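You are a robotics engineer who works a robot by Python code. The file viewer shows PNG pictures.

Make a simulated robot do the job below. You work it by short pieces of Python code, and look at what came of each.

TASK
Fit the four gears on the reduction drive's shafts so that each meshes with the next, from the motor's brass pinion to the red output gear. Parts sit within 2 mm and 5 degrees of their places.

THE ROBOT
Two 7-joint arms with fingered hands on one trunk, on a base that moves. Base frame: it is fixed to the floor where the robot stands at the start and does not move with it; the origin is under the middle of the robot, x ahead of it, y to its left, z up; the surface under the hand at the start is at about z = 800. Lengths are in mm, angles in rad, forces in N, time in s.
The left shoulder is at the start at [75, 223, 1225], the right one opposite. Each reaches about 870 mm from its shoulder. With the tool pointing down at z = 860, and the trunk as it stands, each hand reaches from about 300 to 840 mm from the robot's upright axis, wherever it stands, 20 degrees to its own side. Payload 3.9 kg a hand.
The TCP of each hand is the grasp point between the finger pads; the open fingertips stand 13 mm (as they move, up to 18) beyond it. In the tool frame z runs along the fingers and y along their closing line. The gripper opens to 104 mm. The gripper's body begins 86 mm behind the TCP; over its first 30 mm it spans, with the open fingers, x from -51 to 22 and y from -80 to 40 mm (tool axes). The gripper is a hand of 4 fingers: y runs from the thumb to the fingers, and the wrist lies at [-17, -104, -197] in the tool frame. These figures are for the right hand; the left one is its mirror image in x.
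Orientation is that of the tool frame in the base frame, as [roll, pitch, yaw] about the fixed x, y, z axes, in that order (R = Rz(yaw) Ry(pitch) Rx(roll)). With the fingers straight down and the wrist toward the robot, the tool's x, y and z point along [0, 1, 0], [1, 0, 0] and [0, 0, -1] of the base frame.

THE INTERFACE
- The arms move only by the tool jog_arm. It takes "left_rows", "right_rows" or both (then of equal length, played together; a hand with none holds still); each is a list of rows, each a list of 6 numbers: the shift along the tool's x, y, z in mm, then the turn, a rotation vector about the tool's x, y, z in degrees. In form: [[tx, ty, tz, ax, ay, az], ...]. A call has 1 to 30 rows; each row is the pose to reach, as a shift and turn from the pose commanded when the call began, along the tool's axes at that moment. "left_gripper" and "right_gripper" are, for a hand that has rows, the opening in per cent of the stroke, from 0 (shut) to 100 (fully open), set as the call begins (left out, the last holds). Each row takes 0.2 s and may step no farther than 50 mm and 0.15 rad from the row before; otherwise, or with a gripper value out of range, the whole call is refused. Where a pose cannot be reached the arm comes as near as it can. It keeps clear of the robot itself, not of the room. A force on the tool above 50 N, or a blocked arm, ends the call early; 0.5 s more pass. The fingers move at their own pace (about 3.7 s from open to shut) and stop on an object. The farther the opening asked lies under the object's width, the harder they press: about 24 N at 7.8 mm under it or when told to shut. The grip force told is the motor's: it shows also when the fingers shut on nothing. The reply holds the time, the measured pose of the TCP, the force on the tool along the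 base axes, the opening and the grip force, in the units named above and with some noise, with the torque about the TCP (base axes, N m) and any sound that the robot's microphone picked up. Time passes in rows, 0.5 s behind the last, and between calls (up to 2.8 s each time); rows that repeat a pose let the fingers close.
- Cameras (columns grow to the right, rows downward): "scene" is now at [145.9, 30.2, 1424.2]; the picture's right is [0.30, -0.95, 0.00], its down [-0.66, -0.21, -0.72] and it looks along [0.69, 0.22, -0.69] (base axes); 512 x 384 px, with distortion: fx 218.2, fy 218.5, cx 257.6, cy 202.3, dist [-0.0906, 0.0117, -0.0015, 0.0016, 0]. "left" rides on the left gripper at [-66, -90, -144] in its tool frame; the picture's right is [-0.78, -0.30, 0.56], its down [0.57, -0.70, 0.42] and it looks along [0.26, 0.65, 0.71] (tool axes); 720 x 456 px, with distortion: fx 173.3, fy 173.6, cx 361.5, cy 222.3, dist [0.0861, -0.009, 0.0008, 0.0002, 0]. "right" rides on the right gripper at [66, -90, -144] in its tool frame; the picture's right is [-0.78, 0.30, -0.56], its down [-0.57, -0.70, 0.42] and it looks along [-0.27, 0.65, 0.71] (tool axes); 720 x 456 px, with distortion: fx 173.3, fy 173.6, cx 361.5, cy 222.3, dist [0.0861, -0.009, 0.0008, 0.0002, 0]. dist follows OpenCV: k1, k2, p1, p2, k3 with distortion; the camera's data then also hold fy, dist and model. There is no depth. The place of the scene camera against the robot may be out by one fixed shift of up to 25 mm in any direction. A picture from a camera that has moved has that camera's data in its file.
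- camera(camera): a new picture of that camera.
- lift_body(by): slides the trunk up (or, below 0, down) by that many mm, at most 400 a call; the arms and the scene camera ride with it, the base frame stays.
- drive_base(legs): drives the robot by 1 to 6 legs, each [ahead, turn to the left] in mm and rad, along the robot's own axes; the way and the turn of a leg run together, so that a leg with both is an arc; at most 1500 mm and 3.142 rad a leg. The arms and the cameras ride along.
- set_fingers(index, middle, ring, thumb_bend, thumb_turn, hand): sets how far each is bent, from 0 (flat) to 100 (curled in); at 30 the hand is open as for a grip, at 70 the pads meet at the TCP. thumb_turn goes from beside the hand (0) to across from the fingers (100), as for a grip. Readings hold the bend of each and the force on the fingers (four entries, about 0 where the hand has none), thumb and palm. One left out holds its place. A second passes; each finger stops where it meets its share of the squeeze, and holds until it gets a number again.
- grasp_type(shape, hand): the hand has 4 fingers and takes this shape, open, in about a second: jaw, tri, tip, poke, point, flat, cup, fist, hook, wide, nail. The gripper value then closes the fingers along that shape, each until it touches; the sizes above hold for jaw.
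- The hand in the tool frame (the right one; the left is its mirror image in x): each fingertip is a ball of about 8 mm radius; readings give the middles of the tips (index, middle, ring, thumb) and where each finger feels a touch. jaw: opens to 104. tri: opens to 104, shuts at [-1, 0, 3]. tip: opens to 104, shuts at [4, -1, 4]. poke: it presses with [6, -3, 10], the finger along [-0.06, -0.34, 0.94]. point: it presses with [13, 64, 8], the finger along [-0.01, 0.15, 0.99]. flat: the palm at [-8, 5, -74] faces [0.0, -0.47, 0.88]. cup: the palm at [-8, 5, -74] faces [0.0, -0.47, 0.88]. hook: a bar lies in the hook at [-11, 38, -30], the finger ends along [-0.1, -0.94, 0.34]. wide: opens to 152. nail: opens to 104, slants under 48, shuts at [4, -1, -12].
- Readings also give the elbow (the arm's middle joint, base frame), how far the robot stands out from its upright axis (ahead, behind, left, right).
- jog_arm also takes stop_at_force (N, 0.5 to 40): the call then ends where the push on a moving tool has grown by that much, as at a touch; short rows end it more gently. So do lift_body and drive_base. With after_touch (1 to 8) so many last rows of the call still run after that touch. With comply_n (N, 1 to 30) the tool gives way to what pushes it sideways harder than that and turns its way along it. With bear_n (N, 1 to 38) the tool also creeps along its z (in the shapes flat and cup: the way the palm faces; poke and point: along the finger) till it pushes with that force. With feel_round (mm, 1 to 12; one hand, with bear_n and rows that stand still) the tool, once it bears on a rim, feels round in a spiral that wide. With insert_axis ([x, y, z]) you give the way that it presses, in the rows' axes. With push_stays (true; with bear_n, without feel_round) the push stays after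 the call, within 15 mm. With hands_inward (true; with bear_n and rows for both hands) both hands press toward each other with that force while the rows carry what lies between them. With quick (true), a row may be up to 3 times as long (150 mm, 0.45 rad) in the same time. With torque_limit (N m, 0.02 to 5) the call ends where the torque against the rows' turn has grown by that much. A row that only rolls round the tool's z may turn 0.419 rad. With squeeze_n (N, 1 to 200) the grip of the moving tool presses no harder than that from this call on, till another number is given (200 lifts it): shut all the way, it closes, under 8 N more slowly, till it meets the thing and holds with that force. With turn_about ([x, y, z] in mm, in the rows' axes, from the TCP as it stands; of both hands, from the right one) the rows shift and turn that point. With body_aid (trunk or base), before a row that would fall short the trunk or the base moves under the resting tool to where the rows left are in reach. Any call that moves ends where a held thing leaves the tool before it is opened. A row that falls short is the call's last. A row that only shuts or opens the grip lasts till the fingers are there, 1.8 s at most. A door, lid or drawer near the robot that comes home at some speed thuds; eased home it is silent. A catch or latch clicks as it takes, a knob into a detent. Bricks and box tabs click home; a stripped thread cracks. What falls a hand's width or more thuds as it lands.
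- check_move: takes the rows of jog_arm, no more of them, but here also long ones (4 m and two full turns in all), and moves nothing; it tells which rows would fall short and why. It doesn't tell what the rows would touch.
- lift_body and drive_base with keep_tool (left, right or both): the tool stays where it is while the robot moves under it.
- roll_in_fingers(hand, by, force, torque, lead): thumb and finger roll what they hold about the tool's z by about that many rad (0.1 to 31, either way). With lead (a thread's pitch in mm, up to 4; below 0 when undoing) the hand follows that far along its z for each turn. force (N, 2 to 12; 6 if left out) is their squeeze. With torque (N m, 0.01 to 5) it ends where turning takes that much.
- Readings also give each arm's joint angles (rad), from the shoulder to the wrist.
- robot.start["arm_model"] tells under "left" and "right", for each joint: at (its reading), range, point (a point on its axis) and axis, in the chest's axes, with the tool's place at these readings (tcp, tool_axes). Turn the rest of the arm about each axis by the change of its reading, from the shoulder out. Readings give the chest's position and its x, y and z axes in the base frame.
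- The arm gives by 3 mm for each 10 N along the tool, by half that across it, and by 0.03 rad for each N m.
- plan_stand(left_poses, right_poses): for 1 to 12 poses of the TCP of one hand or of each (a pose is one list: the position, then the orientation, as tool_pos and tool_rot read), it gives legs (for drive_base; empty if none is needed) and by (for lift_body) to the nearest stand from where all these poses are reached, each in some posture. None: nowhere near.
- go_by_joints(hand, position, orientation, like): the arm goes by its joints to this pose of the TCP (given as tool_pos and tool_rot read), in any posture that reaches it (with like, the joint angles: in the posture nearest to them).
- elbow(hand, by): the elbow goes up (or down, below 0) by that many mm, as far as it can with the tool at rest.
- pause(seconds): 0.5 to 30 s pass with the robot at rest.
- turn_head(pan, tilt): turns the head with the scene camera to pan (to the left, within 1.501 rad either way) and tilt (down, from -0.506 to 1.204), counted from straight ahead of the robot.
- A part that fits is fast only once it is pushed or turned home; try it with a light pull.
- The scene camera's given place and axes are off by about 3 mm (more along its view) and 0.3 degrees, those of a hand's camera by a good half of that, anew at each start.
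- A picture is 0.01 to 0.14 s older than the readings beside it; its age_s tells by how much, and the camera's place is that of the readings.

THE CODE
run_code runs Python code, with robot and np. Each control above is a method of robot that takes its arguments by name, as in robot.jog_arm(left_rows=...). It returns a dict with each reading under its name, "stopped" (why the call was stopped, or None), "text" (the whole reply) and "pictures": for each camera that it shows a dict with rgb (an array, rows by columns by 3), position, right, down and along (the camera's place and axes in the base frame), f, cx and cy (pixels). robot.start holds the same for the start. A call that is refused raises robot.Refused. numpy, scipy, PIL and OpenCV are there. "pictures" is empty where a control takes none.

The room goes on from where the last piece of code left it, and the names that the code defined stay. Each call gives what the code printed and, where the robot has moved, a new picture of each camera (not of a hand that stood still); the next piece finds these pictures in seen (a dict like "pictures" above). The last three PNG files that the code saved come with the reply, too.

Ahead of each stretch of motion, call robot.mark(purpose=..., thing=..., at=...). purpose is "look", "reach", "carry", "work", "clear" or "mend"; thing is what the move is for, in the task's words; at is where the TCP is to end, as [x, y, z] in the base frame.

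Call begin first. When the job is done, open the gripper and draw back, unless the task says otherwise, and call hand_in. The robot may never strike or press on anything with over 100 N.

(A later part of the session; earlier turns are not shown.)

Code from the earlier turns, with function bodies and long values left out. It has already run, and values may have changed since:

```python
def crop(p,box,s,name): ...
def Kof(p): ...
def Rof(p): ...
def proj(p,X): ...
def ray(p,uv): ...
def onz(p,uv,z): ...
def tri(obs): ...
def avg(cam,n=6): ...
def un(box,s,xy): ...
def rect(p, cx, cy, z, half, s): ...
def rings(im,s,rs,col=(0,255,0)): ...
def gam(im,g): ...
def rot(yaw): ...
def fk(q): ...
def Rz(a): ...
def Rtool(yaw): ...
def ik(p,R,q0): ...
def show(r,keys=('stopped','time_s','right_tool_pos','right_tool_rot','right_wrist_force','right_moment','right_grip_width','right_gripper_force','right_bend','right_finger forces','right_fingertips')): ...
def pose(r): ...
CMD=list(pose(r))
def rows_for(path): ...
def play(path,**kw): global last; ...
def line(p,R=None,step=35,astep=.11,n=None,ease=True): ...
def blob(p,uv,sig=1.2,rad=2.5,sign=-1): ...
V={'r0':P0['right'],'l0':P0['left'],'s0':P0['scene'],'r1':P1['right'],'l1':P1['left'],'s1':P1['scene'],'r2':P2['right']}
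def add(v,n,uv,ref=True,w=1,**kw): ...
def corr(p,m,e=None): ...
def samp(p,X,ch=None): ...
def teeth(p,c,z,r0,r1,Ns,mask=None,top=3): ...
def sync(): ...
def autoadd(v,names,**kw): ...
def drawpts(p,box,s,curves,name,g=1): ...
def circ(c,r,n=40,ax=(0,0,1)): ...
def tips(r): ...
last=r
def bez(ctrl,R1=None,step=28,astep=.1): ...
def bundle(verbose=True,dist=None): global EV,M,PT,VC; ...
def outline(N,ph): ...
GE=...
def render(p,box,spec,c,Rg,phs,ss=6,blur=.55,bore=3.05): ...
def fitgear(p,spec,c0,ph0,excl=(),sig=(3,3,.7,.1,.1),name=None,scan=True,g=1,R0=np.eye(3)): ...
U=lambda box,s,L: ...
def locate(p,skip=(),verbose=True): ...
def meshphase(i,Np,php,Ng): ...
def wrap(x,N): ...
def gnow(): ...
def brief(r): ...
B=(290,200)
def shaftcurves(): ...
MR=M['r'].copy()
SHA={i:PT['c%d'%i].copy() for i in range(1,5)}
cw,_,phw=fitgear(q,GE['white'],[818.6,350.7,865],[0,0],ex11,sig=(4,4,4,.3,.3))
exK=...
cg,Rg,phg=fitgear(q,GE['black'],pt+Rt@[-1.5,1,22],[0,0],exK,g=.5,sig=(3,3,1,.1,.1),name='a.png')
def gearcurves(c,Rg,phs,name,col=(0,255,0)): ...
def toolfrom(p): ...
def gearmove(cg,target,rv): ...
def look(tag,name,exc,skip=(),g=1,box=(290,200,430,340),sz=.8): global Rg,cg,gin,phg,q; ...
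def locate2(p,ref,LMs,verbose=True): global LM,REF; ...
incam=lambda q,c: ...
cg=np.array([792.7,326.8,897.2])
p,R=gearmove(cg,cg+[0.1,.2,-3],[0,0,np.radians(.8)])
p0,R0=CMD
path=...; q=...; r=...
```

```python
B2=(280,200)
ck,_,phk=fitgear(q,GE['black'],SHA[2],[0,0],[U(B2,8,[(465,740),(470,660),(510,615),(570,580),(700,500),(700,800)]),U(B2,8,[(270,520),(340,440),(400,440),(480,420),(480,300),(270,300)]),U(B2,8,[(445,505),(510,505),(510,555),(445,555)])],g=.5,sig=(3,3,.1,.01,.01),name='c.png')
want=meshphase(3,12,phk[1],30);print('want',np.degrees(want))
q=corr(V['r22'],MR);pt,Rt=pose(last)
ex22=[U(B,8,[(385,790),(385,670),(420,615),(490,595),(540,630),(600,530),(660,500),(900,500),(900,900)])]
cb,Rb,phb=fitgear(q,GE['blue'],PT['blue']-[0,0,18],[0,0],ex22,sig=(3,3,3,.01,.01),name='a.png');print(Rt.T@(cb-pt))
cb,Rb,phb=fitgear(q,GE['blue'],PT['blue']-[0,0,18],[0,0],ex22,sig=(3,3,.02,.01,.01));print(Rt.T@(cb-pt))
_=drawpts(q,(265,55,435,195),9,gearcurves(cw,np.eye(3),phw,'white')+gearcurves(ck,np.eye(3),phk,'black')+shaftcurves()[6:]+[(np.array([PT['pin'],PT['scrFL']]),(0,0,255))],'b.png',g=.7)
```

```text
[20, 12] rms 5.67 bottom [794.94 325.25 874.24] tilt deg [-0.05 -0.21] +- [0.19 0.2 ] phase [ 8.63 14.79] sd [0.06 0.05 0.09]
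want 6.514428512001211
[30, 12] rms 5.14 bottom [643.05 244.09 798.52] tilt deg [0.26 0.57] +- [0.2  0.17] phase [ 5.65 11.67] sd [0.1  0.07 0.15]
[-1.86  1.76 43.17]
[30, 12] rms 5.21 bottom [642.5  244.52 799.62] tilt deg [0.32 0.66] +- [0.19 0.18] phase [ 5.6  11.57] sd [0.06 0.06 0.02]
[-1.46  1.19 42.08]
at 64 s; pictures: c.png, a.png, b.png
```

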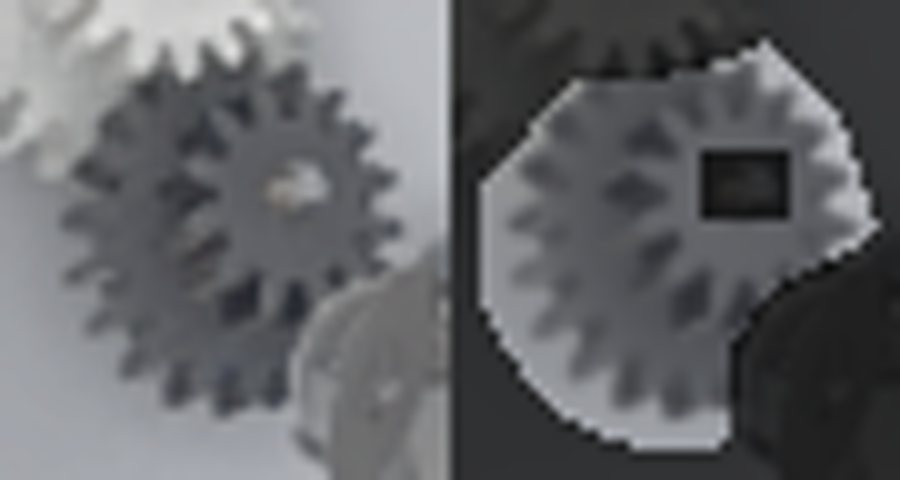

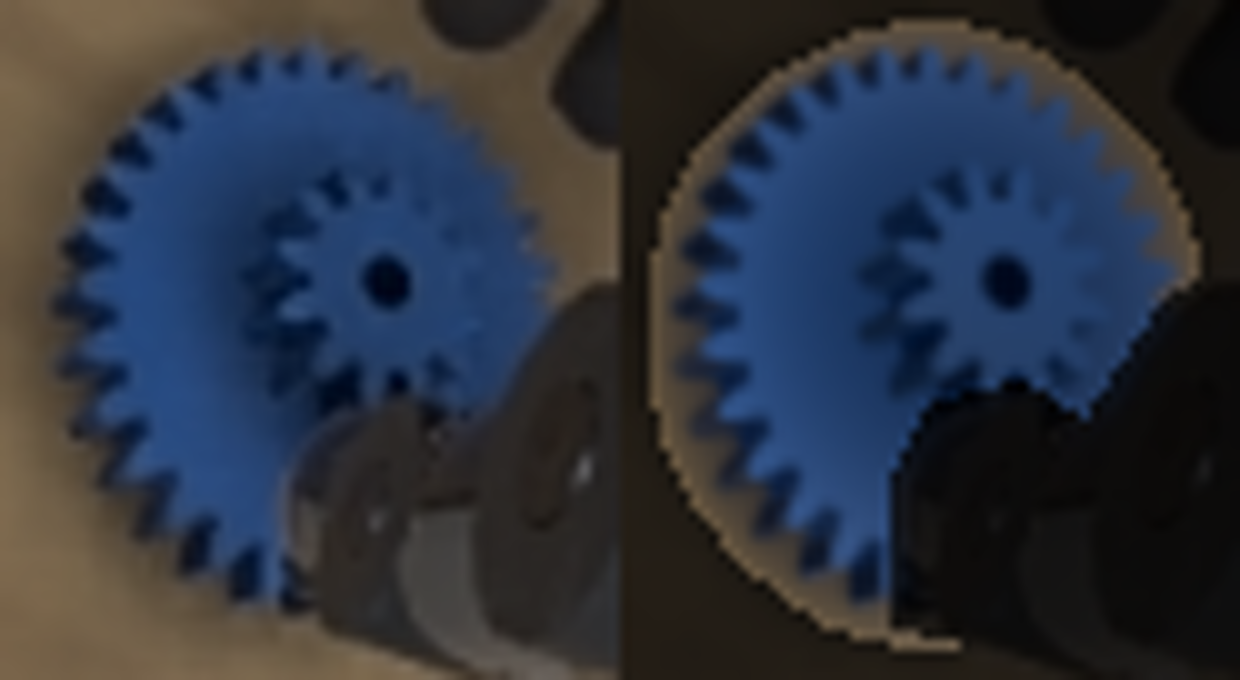

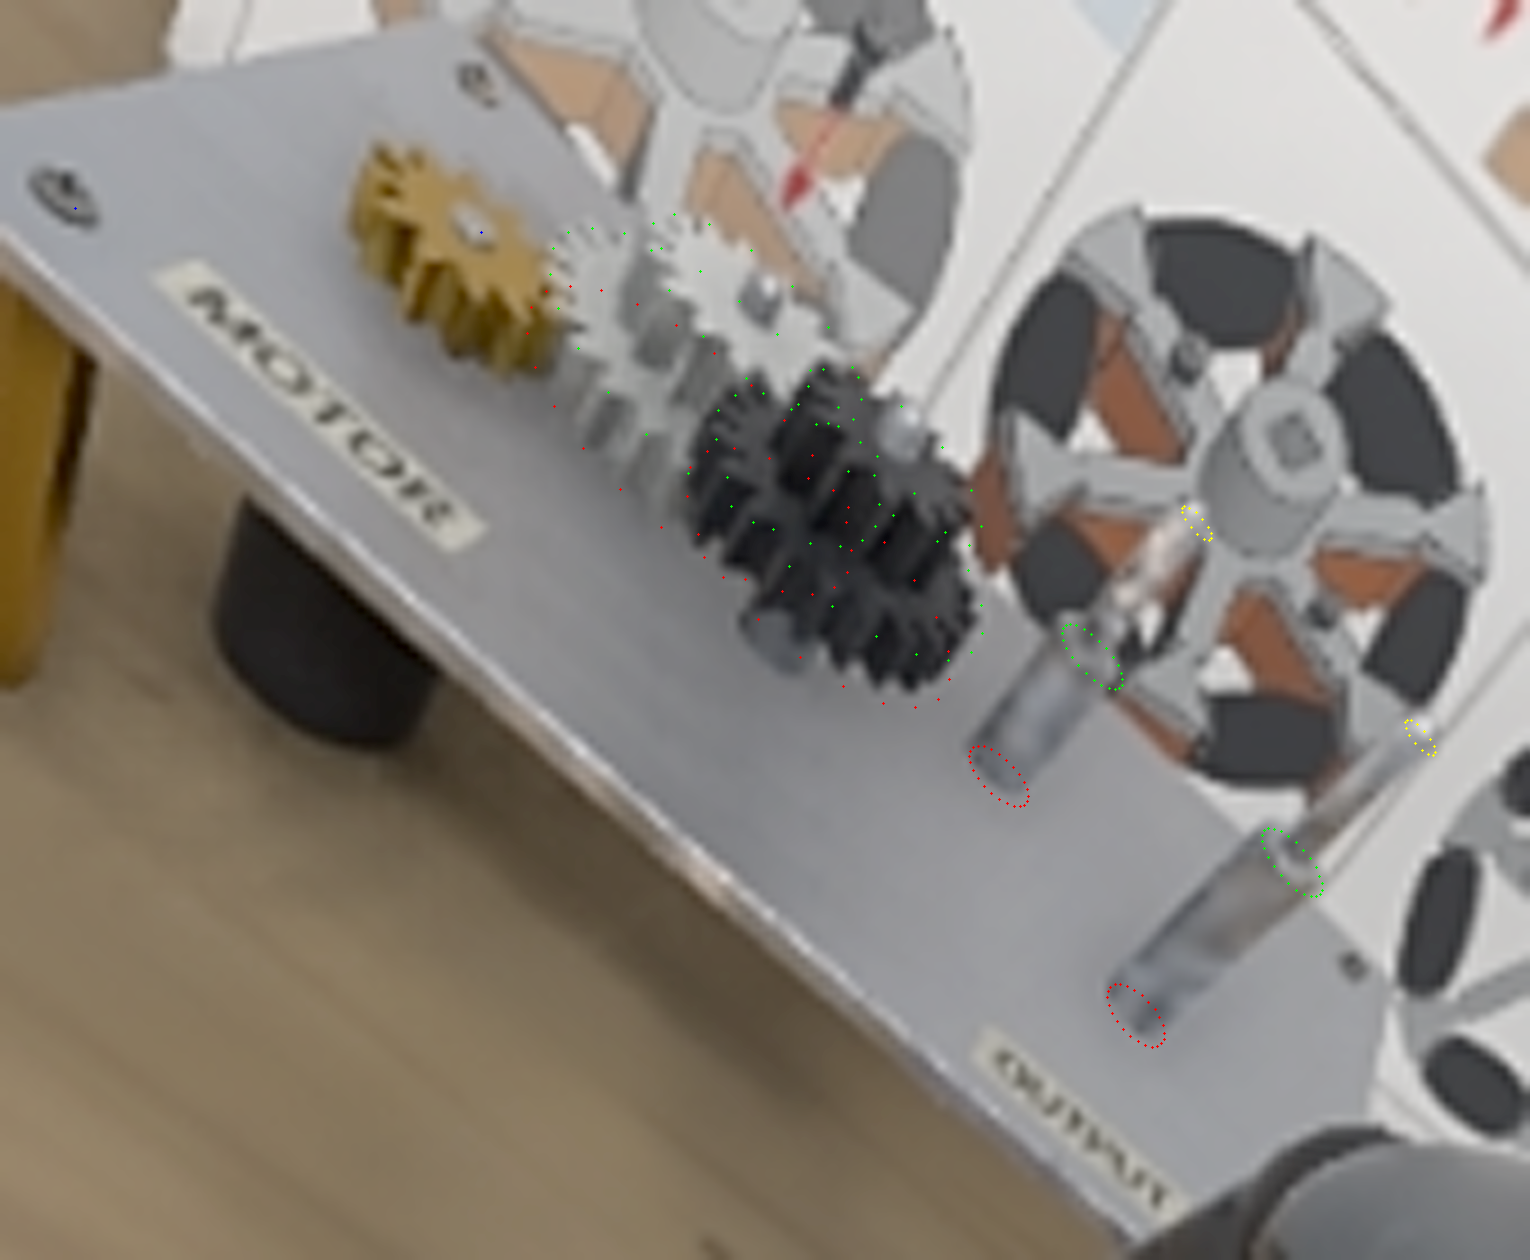

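```python
p0,R0=CMD
r=play(line(p0+[0.3,0,-21.5],R0,n=4),stop_at_force=3,right_gripper=34);show(r)
V['r23']=avg('right');q=corr(V['r23'],MR)
pt,Rt=pose(last);print(Rt.T@(cb-pt))
crop(V['r23'],(290,200,430,340),8,'b.png')
for k,xy in {'scrFL':(63,195),'scrBL':(477,83),'scrBR':(1352,965),'pin':(474,222),'t1':(770,287),'t2':(906,420),'c3':(1085,645),'t3':(1192,510),'c4':(1288,853),'t4':(1422,725)}.items(): add('r22',k,un((265,55),9,xy),ref=False,w=1 if len(k)>2 else .4)
for k,xy in {'blue':(479,513),'red':(1076,861),'k3':(53,444)}.items(): add('r22',k,un(B,8,xy),sig=1.8,rad=1)
```

```text
stopped stopped in row 4 (right hand): the force on the tool changed by as much as was asked; the commanded pose now lies on the row's line, as far along as the tool got
time_s 65.6
right_tool_pos [641.6, 246.4, 820.6]
right_tool_rot [-3.141, -0.003, 1.523]
right_wrist_force [-0.6, 0.0, 1.2]
right_moment [0.0, -0.03, 0.01]
right_grip_width 35.9
right_gripper_force 0.1
right_bend [56.0, 56.0, 95.0, 56.0, 100.0]
right_finger forces [0.0, 0.1, 0.0, 0.0, 0.6, 0.0]
right_fingertips [[9.6, 26.2, 4.7], [-12.0, 26.2, 3.7], [-30.3, -7.0, -53.8], [-0.1, -26.1, 2.7]]
right_touch [None, None, None, [0.5, -30.2, 12.6]]
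right joints allow a turn about the tool's z of [5.236, -3.142]
stopped in row 4 (right hand) the force on the tool changed by as much as was asked; the commanded pose now lies on the row's line, as far along as the tool got
[-1.9   1.   20.98]
at 66 s; pictures: scene, right, b.png
```

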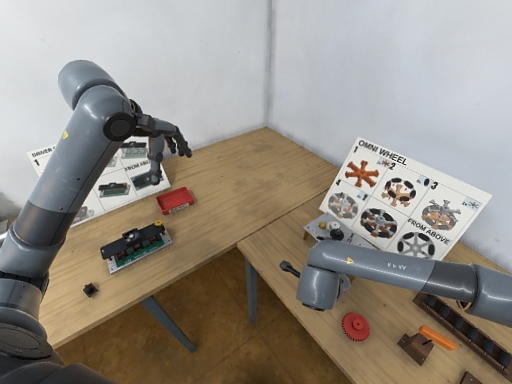

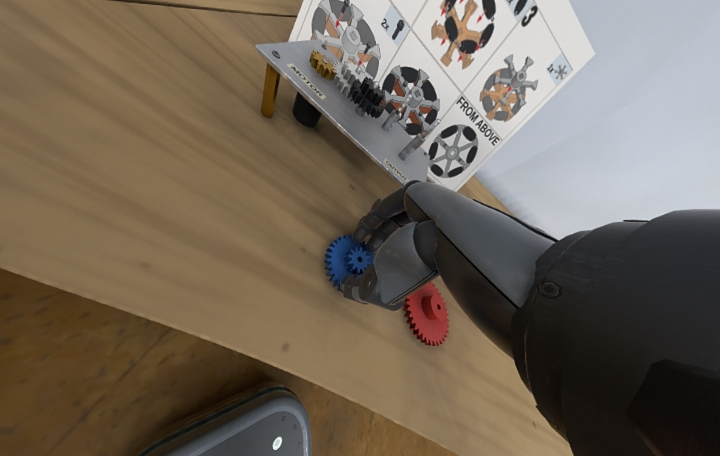

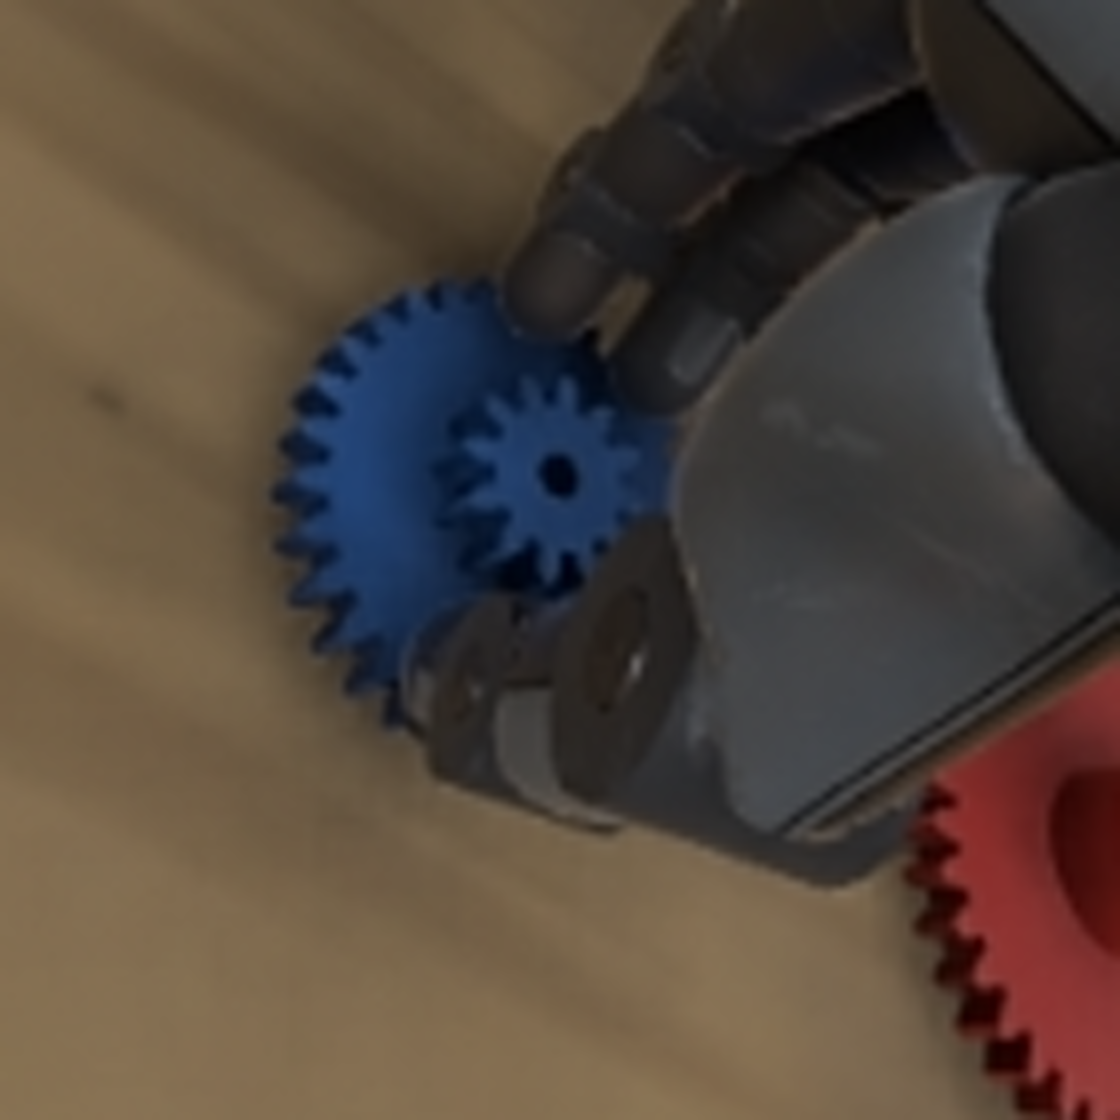

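```python
p0,R0=CMD
r=play([(p0+[0,0,.7],R0)]*6,right_gripper=0,squeeze_n=13);show(r)
V['r24']=avg('right')
crop(V['r24'],(290,200,430,340),8,'b.png')
bundle(False,dist=[37,35,42,47])
REF=VC['r5'];ZP=PT['scrFL'][2]-.6;MR=M['r'].copy()
LM={k:(PT[k].copy(),7) for k in ['scrFL','scrFR','scrBL']};LM['pin']=(PT['pin'].copy(),6)
LM['motor']=(onz(REF,un((235,295),8,(345,172)),ZP),(9,23));LM['output']=(onz(REF,un((235,295),8,(1090,555)),ZP),(9,23))
SHA={i:PT['c%d'%i].copy() for i in range(1,5)};SHA[0]=PT['pin']-[0,0,10]
print(SHA,[PT['t%d'%i][2] for i in range(1,5)],PT['blue'],PT['k3'])
```

```text
stopped None
time_s 67.9
right_tool_pos [641.8, 245.1, 824.0]
right_tool_rot [3.14, -0.005, 1.523]
right_wrist_force [0.7, 0.3, 3.1]
right_moment [0.03, 0.02, -0.03]
right_grip_width 19.3
right_gripper_force 5.5
right_bend [63.0, 64.0, 99.0, 62.0, 100.0]
right_finger forces [3.1, 2.8, 0.0, 0.1, 4.7, 0.0]
right_fingertips [[8.3, 17.0, 3.7], [-11.9, 15.7, 4.3], [-29.6, -6.1, -58.5], [0.2, -18.8, 2.2]]
left_mean force [0.1, -0.13, -0.12]
right_mean force [0.41, -0.14, 2.39]
right_touch [[8.0, 12.2, 5.8], [-9.8, 10.9, 5.6], None, [-1.1, -12.7, 5.7]]
right joints allow a turn about the tool's z of [5.236, -3.142]
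mount [ 0.22 -0.    1.78 -0.79 -0.48 -1.09] [-0.49  0.63 -1.36  2.49 -3.87  1.7 ]
{'l0': array([-0.09,  0.07, -0.22, -0.57, -1.16,  0.58]), 'l1': array([-0.05,  0.1 ,  0.08,  1.73, -0.33,  0.15]), 'r0': array([ 0.21, -0.27, -0.38, -1.06, -0.08,  1.18]), 'r1': array([-0.06,  0.47,  0.25,  0.71,  0.26,  0.17]), 'r10': array([ 0.72,  0.1 ,  0.18, -0.93, -1.24,  0.18]), 'r12': array([-0.89, -0.03,  1.1 ,  0.36, -1.15, -1.35]), 'r2': array([-0.57, -0.64, -1.08,  0.35, -0.26, -0.01]), 'r22': array([ 0.67,  0.47,  0.81,  0.1 ,  0.94, -0.34]), 'r3': array([-0.37, -1.17, -0.28, -0.55,  2.18,  0.05]), 'r5': array([ 0.31,  0.98, -0.35,  0.63, -0.7 , -0.38])}
dist [36.99 34.91 42.03 46.86]
{1: array([818.44, 350.82, 863.99]), 2: array([794.45, 325.46, 874.12]), 3: array([812.99, 287.73, 884.48]), 4: array([783.8 , 251.07, 894.23]), 0: array([799.59, 382.65, 863.99])} [np.float64(886.8210815906182), np.float64(896.5216584670218), np.float64(907.0762536446164), np.float64(916.8939750393605)] [642.88 243.67 817.4 ] [631.09 296.05 799.27]
at 68 s; pictures: scene, right, b.png
```

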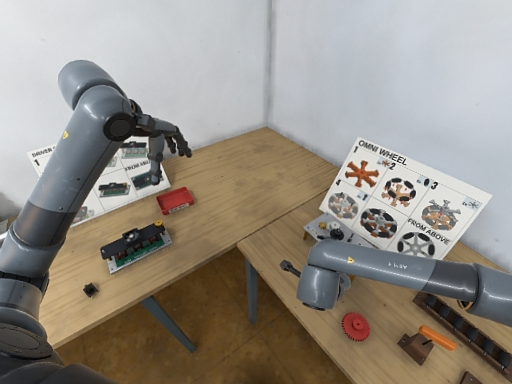

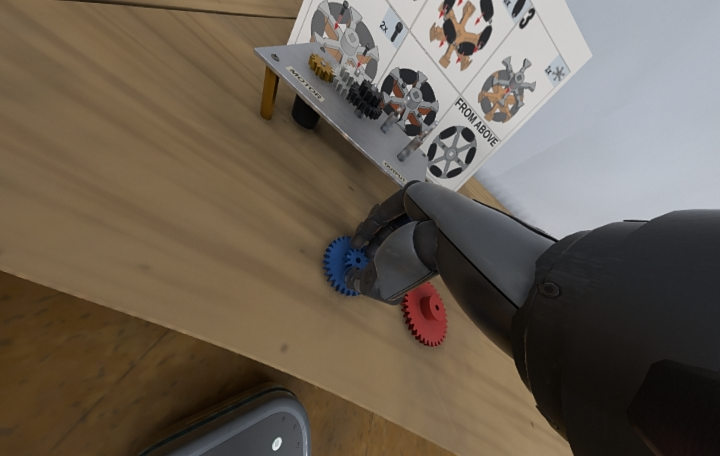

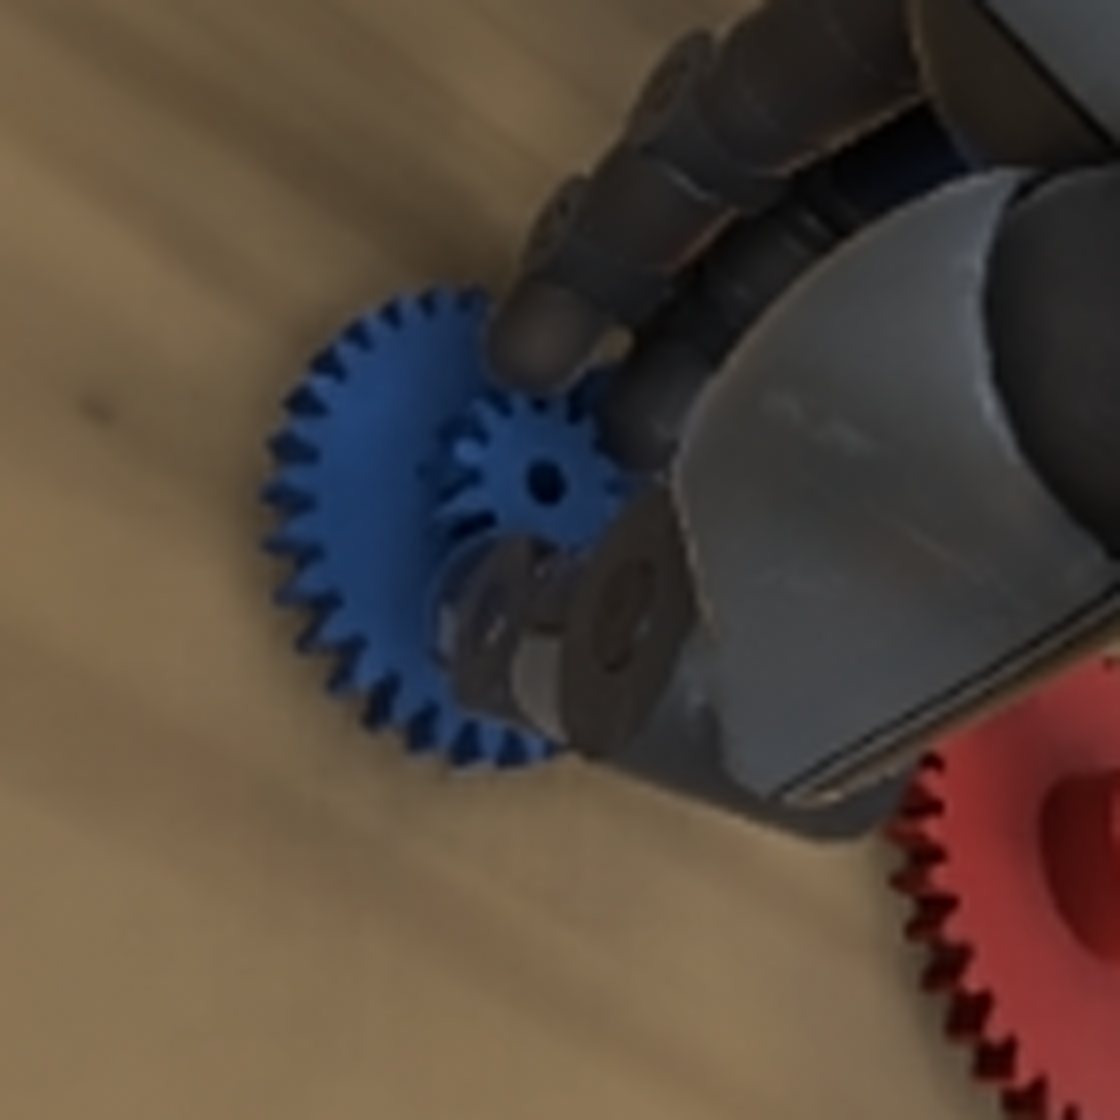

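```python
robot.mark(purpose='mend',thing='blue gear',at=[642,245,821])
p0,R0=CMD
r=play([(p0,R0),(p0+[0,0,-1.2],R0),(p0+[0,0,-2.2],R0)],right_gripper=26);show(r,('right_tool_pos','right_wrist_force','right_grip_width','right_finger forces'))
if r['right_tool_pos'][2]<822:
    p0,R0=CMD
    r=play([(p0,R0)]*4,right_gripper=0,squeeze_n=13);show(r)
V['r24']=avg('right')
crop(V['r24'],(290,200,430,340),8,'b.png')
```

```text
right_tool_pos [643.8, 245.8, 820.0]
right_wrist_force [-0.1, 0.4, 0.5]
right_grip_width 26.8
right_finger forces [0.2, 0.0, 0.0, 0.0, 0.3, 0.0]
right_touch [None, None, None, [2.9, -25.6, 13.5]]
right joints allow a turn about the tool's z of [5.236, -3.142]
stopped None
time_s 71.1
right_tool_pos [643.7, 245.8, 820.2]
right_tool_rot [-3.141, -0.005, 1.523]
right_wrist_force [0.0, -0.1, 0.5]
right_moment [-0.01, 0.0, -0.02]
right_grip_width 18.8
right_gripper_force 13.7
right_bend [63.0, 64.0, 100.0, 63.0, 100.0]
right_finger forces [6.5, 4.7, 0.1, 0.0, 11.9, 0.0]
right_fingertips [[7.9, 16.5, 3.4], [-11.6, 17.3, 3.4], [-30.1, -6.4, -62.8], [0.3, -18.5, 2.7]]
left_mean force [-0.16, 0.0, -0.02]
right_mean force [0.01, -0.17, 1.24]
right_touch [[7.3, 11.9, 5.0], [-9.3, 12.3, 4.3], None, [-0.9, -12.8, 4.3]]
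right joints allow a turn about the tool's z of [5.236, -3.142]
at 71 s; pictures: scene, b.png
```

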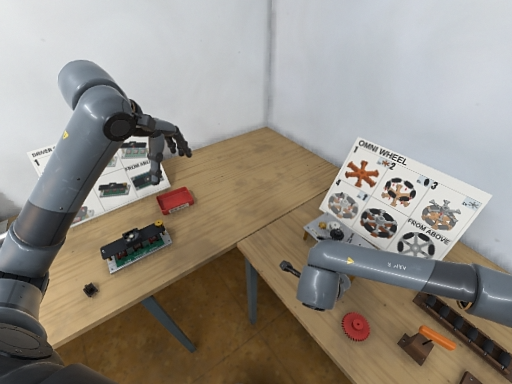

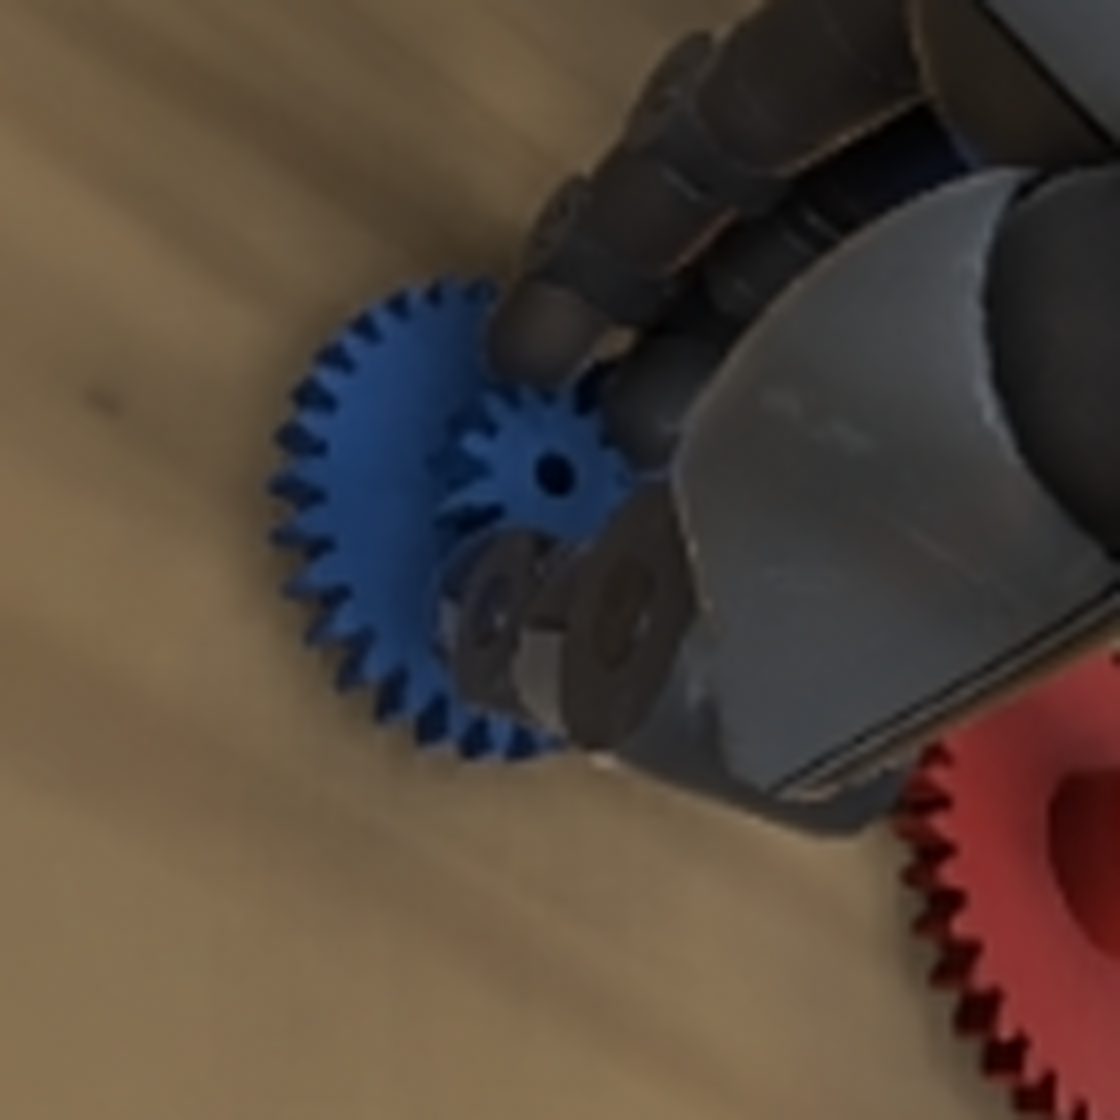

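```python
r22=VC['r22']
LM22={'scrFL':(PT['scrFL'],7),'scrBR':(PT['scrBR'],6),'motor':LM['motor'],'k3':(PT['k3'],7),'k4':(PT['k4'],7),'red':(PT['red']+[-30,0,-14],(9,14)),'pin':LM['pin']}
q24=locate2(V['r24'],r22,LM22)
exB=[U(B,8,[(570,745),(520,725),(445,700),(425,600),(445,545),(510,520),(555,535),(590,530),(630,480),(600,420),(600,380),(545,385),(490,370),(480,320),(500,270),(500,200),(900,200),(900,900),(580,900)])]
c24,R24,ph24=fitgear(q24,GE['blue'],PT['blue']-[0,0,18],[0,0],exB,sig=(3,3,3,.1,.1))
BIAS=799.35-c24[2];print('bias',BIAS)
def debias(q,c,b): d=q['position']-c;return c+d*b/d[2]
pt,Rt=pose(last);gin=Rt.T@(debias(q24,c24,BIAS)-pt);print(gin, np.linalg.norm(incam(q24,debias(q24,c24,BIAS))))
want=meshphase(3,12,phk[1],30);dy=wrap(want-ph24[0],30);print(np.degrees([want,dy]))
robot.mark(purpose='carry',thing='blue gear',at=[813,290,905])
R1=Rtool(-.05+dy);p1=np.array([*SHA[3][:2],916])-R1@gin-[.7,0,0]
path=bez([[CMD[0][0],CMD[0][1],960],[p1[0]-10,p1[1]+10,1040],p1],R1,step=32)
print(np.array([p for p,R in path]))
r=play(path);brief(r);print(r['right_touch'])
def look(tag,name,exc,skip=(),g=1,box=(290,200,430,340)):
    global q,cg,Rg,phg,gin
    V[tag]=avg('right');q=locate(V[tag],skip);pt,Rt=pose(last)
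    cg,Rg,phg=fitgear(q,GE[name],pt+Rt@gin,[0,0],exc,name='a.png',g=g,sig=(3,3,3,.1,.1))
    cg=debias(q,cg,BIAS);gin=Rt.T@(cg-pt);print('GEAR',cg,'range',np.linalg.norm(incam(q,cg)),'tool',pt,'gin',gin)
    crop(gam(V[tag]['rgb'],g),box,8,'b.png')
look('r25','blue',exB);print(SHA[3])
```

```text
loc [ 0.08  0.79  0.87 -0.14  0.13 -0.25] {'scrFL': (0.98, [-0.125, -0.0]), 'scrBR': (0.95, [-0.125, 0.125]), 'motor': (0.97, [-0.125, -0.0]), 'k3': (0.88, [0.375, -0.375]), 'k4': (0.99, [-0.0, -0.0]), 'red': (0.99, [-0.125, 0.125]), 'pin': (0.91, [0.25, -0.0])}
[30, 12] rms 4.54 bottom [643.7  243.49 798.65] tilt deg [-0.27 -0.49] +- [0.24 0.23] phase [4.2  9.27] sd [0.09 0.08 0.14]
bias 0.6956969980500389
[-2.13 -0.26 20.84] 199.03873040406208
[6.72 2.52]
[[641.81 246.47 827.81]
 [643.09 246.89 842.41]
 [646.65 248.06 861.67]
 [653.63 250.33 884.08]
 [664.84 253.94 907.88]
 [680.49 258.89 931.22]
 [700.21 264.98 952.32]
 [723.25 271.86 969.44]
 [748.45 278.99 980.65]
 [773.91 285.53 983.3 ]
 [795.13 289.91 974.81]
 [806.88 291.11 959.36]
 [811.3  290.58 945.43]
 [812.56 289.86 936.84]]
gear [646.98 244.79 845.65] rot [3.14, -0.005, 1.523] F [-1.0, -0.6, 0.0] M [-0.02, 0.02, -0.01] fing [0.0, 0.0, 0.0, 0.0, 0.0, 0.0] stopped in row 4 (right hand): the held thing left the tool; the commanded pose is now the measured one {}
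Traceback (most recent call last):
  File "code52", line 15, in <module>
    r=play(path);brief(r);print(r['right_touch'])
                                ~^^^^^^^^^^^^^^^
KeyError: 'right_touch'
at 72 s; pictures: scene, right
```

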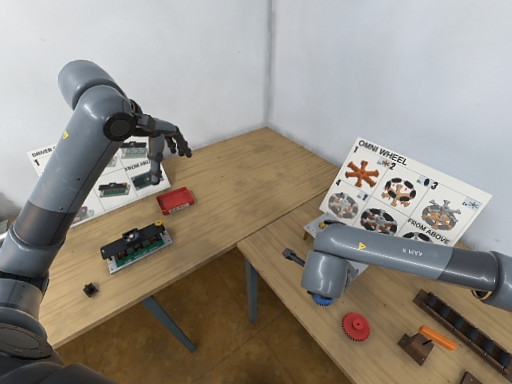

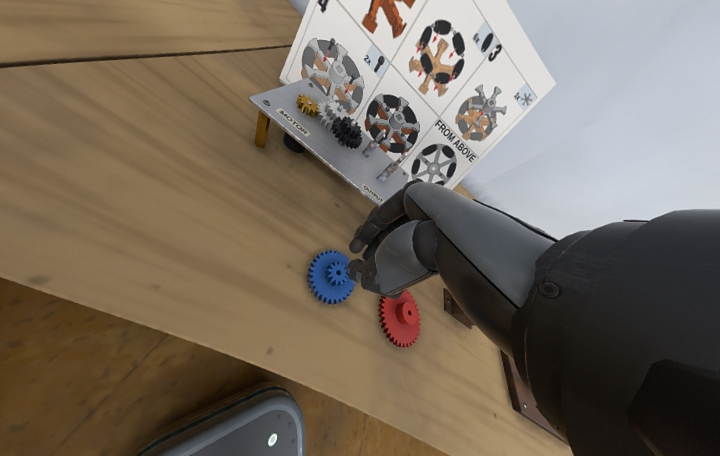

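```python
print(r['text'][r['text'].find('right_tool_pos'):])
def look(tag,name,exc,skip=(),g=1,box=(290,200,430,340)):
    global q,cg,Rg,phg,gin
    V[tag]=avg('right');q=locate(V[tag],skip);pt,Rt=pose(last)
    cg,Rg,phg=fitgear(q,GE[name],pt+Rt@gin,[0,0],exc,name='a.png',g=g,sig=(3,3,3,.1,.1))
    cg=debias(q,cg,BIAS);gin=Rt.T@(cg-pt);print('GEAR',cg,'range',np.linalg.norm(incam(q,cg)),'tool',pt,'gin',gin)
    crop(gam(V[tag]['rgb'],g),box,8,'b.png')
V['r25']=avg('right');q=locate2(V['r25'],r22,LM22)
crop(V['r25'],(290,200,430,340),8,'b.png')
c0=onz(q,blob(V['r25'],(338,272),sig=1.5),817.4)-[0,0,18]
cb,Rb,phb=fitgear(q,GE['blue'],c0,[0,0],[[(346,258),(346,280),(355,292),(380,292),(380,240),(350,240)]],sig=(3,3,3,.1,.1),name='a.png')
crop(V['r12'],(0,350,80,456),10,'c.png')
```

```text
right_tool_pos: [647.3, 246.8, 866.5]
right_tool_rot: [3.14, -0.005, 1.523]
right_wrist_force: [-1.0, -0.6, 0.0]
right_moment: [-0.02, 0.02, -0.01]
right_grip_width: 5.8
right_gripper_force: 0.0
right_shape: tri
right_bend: [67.0, 68.0, 97.0, 68.0, 100.0]
right_finger forces: [0.0, 0.0, 0.0, 0.0, 0.0, 0.0]
right_fingertips: [[7.5, 11.1, 4.3], [-11.4, 11.2, 4.1], [-29.9, -6.4, -56.6], [0.5, -11.0, 2.5]]
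right_joint angles: [1.159, 0.782, -1.403, 1.95, -2.452, 1.676, -1.087]
right_elbow: [692.0, -57.2, 1170.1]
right joints allow a turn about the tool's z of: [5.236, -1.396]
trunk travel left (down, up): [-678.0, 262.0]
robot x, y, heading: [218.3, 62.8, 0.561]
stands out: [573.0, 235.0, 546.0, 418.0]
chest position: [218.1, 62.1, 1225.6]
chest axes: [[0.8464, 0.5326, 0.0001], [-0.5326, 0.8464, -0.0001], [-0.0001, 0.0001, 1.0]]
head pan, tilt: [0.305, 0.766]
stopped in row 4 (right hand): the held thing left the tool; the commanded pose is now the measured one
loc [-0.23  1.06  0.52 -0.5   1.71 -0.46] {'scrFL': (0.98, [-0.125, -0.125]), 'scrBR': (0.98, [-0.375, -0.0]), 'motor': (0.96, [-0.125, -0.125]), 'k3': (0.88, [0.375, -0.0]), 'k4': (0.99, [-0.0, -0.0]), 'red': (0.98, [-0.125, -0.0]), 'pin': (0.96, [0.25, 0.125])}
[30, 12] rms 5.46 bottom [644.03 243.81 798.62] tilt deg [ 0.38 -0.07] +- [0.18 0.18] phase [ 6.02 12.  ] sd [0.07 0.06 0.13]
at 72 s; pictures: b.png, a.png, c.png
```

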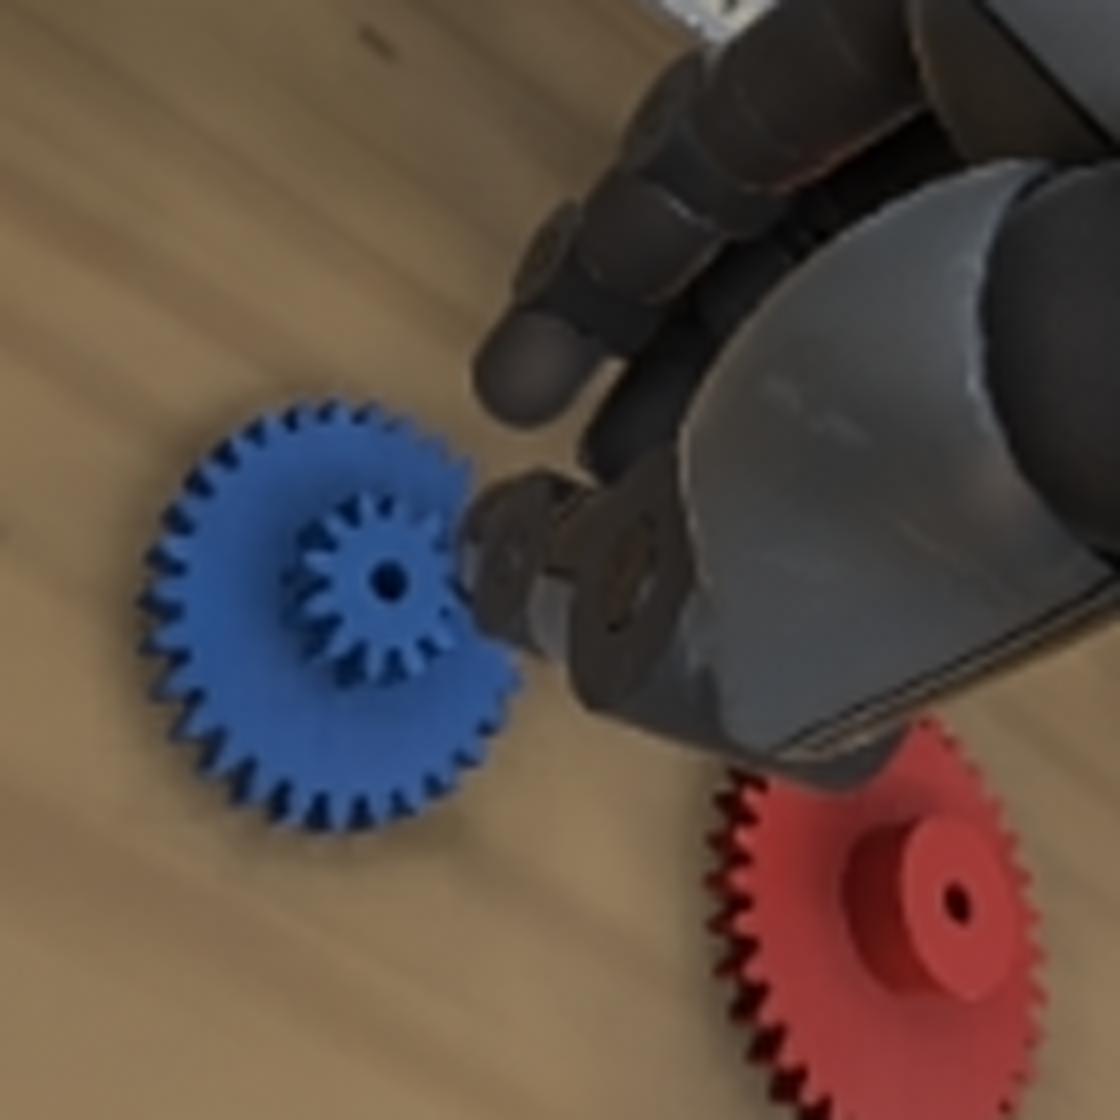

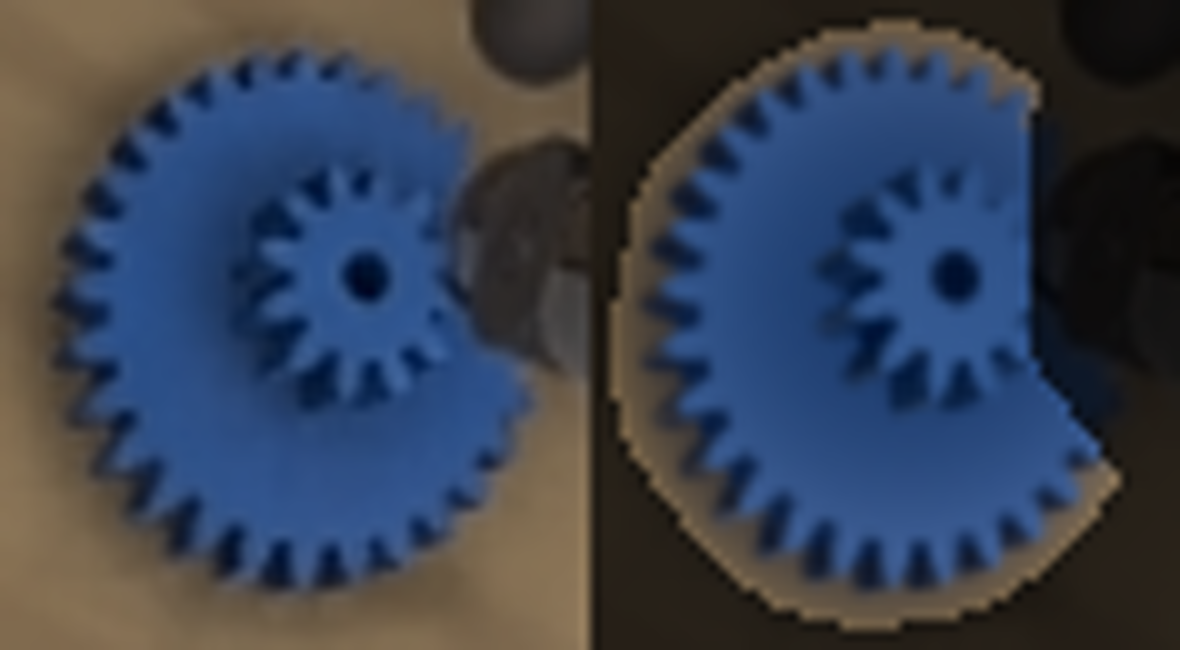

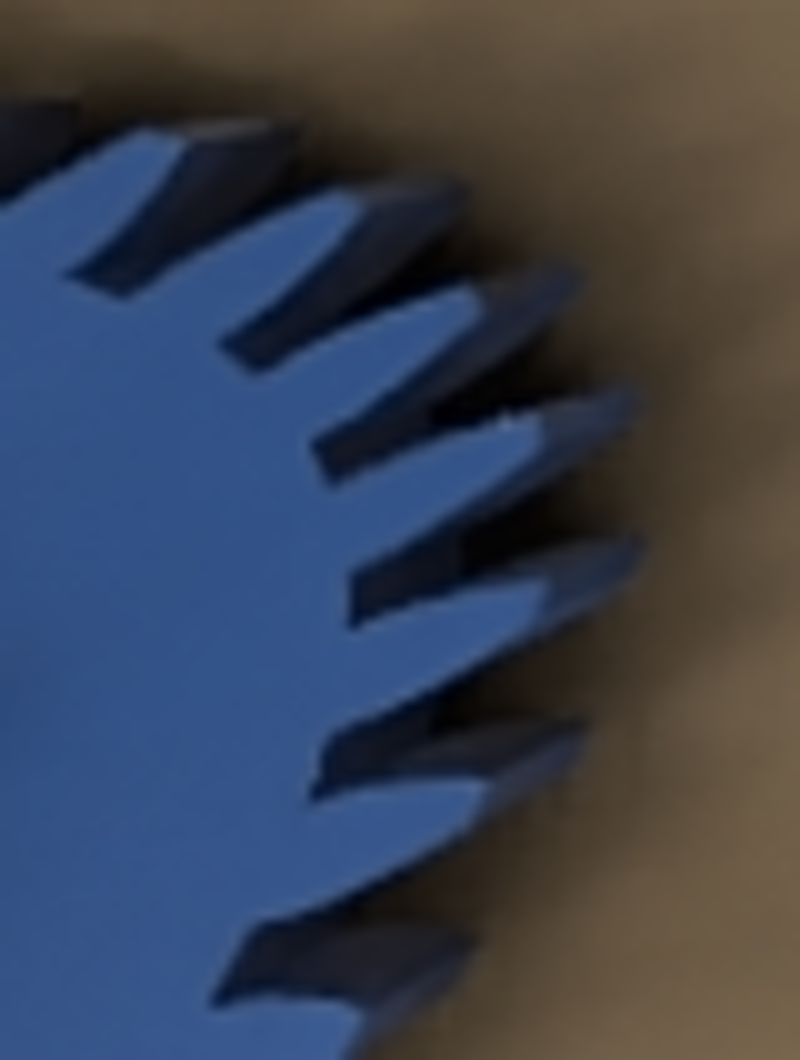

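```python
robot.mark(purpose='mend',thing='blue gear',at=[644,240,812])
r=robot.grasp_type(shape='nail',hand='right');last=r;show(r,('right_fingertips','right_grip_width'))
sync()
r=play(line([644,240,838],Rtool(-.05),n=7),right_gripper=37);show(r)
V['r26']=avg('right');V['s26']=avg('scene');V['l26']=avg('left')
crop(gam(V['r26']['rgb'],.7),(290,190,430,330),8,'b.png');crop(gam(V['l26']['rgb'],.7),(560,60,720,220),6,'c.png')
```

```text
right_fingertips [[11.8, 55.7, 3.8], [-10.5, -4.0, -42.3], [-30.2, -7.7, -54.3], [0.0, -56.8, 2.0]]
right_grip_width 92.7
stopped None
time_s 74.8
right_tool_pos [642.6, 239.5, 837.7]
right_tool_rot [-3.141, -0.003, 1.521]
right_wrist_force [0.0, -0.3, 0.3]
right_moment [-0.03, -0.04, 0.03]
right_grip_width 39.5
right_gripper_force 0.0
right_bend [67.0, 93.0, 95.0, 45.0, 100.0]
right_finger forces [0.0, 0.0, 0.1, 0.0, 0.1, 0.0]
right_fingertips [[9.4, 26.2, -11.9], [-10.5, -3.9, -46.8], [-30.2, -7.7, -54.3], [0.7, -28.0, -13.1]]
right joints allow a turn about the tool's z of [5.236, -1.571]
at 75 s; pictures: scene, right, b.png, c.png
```

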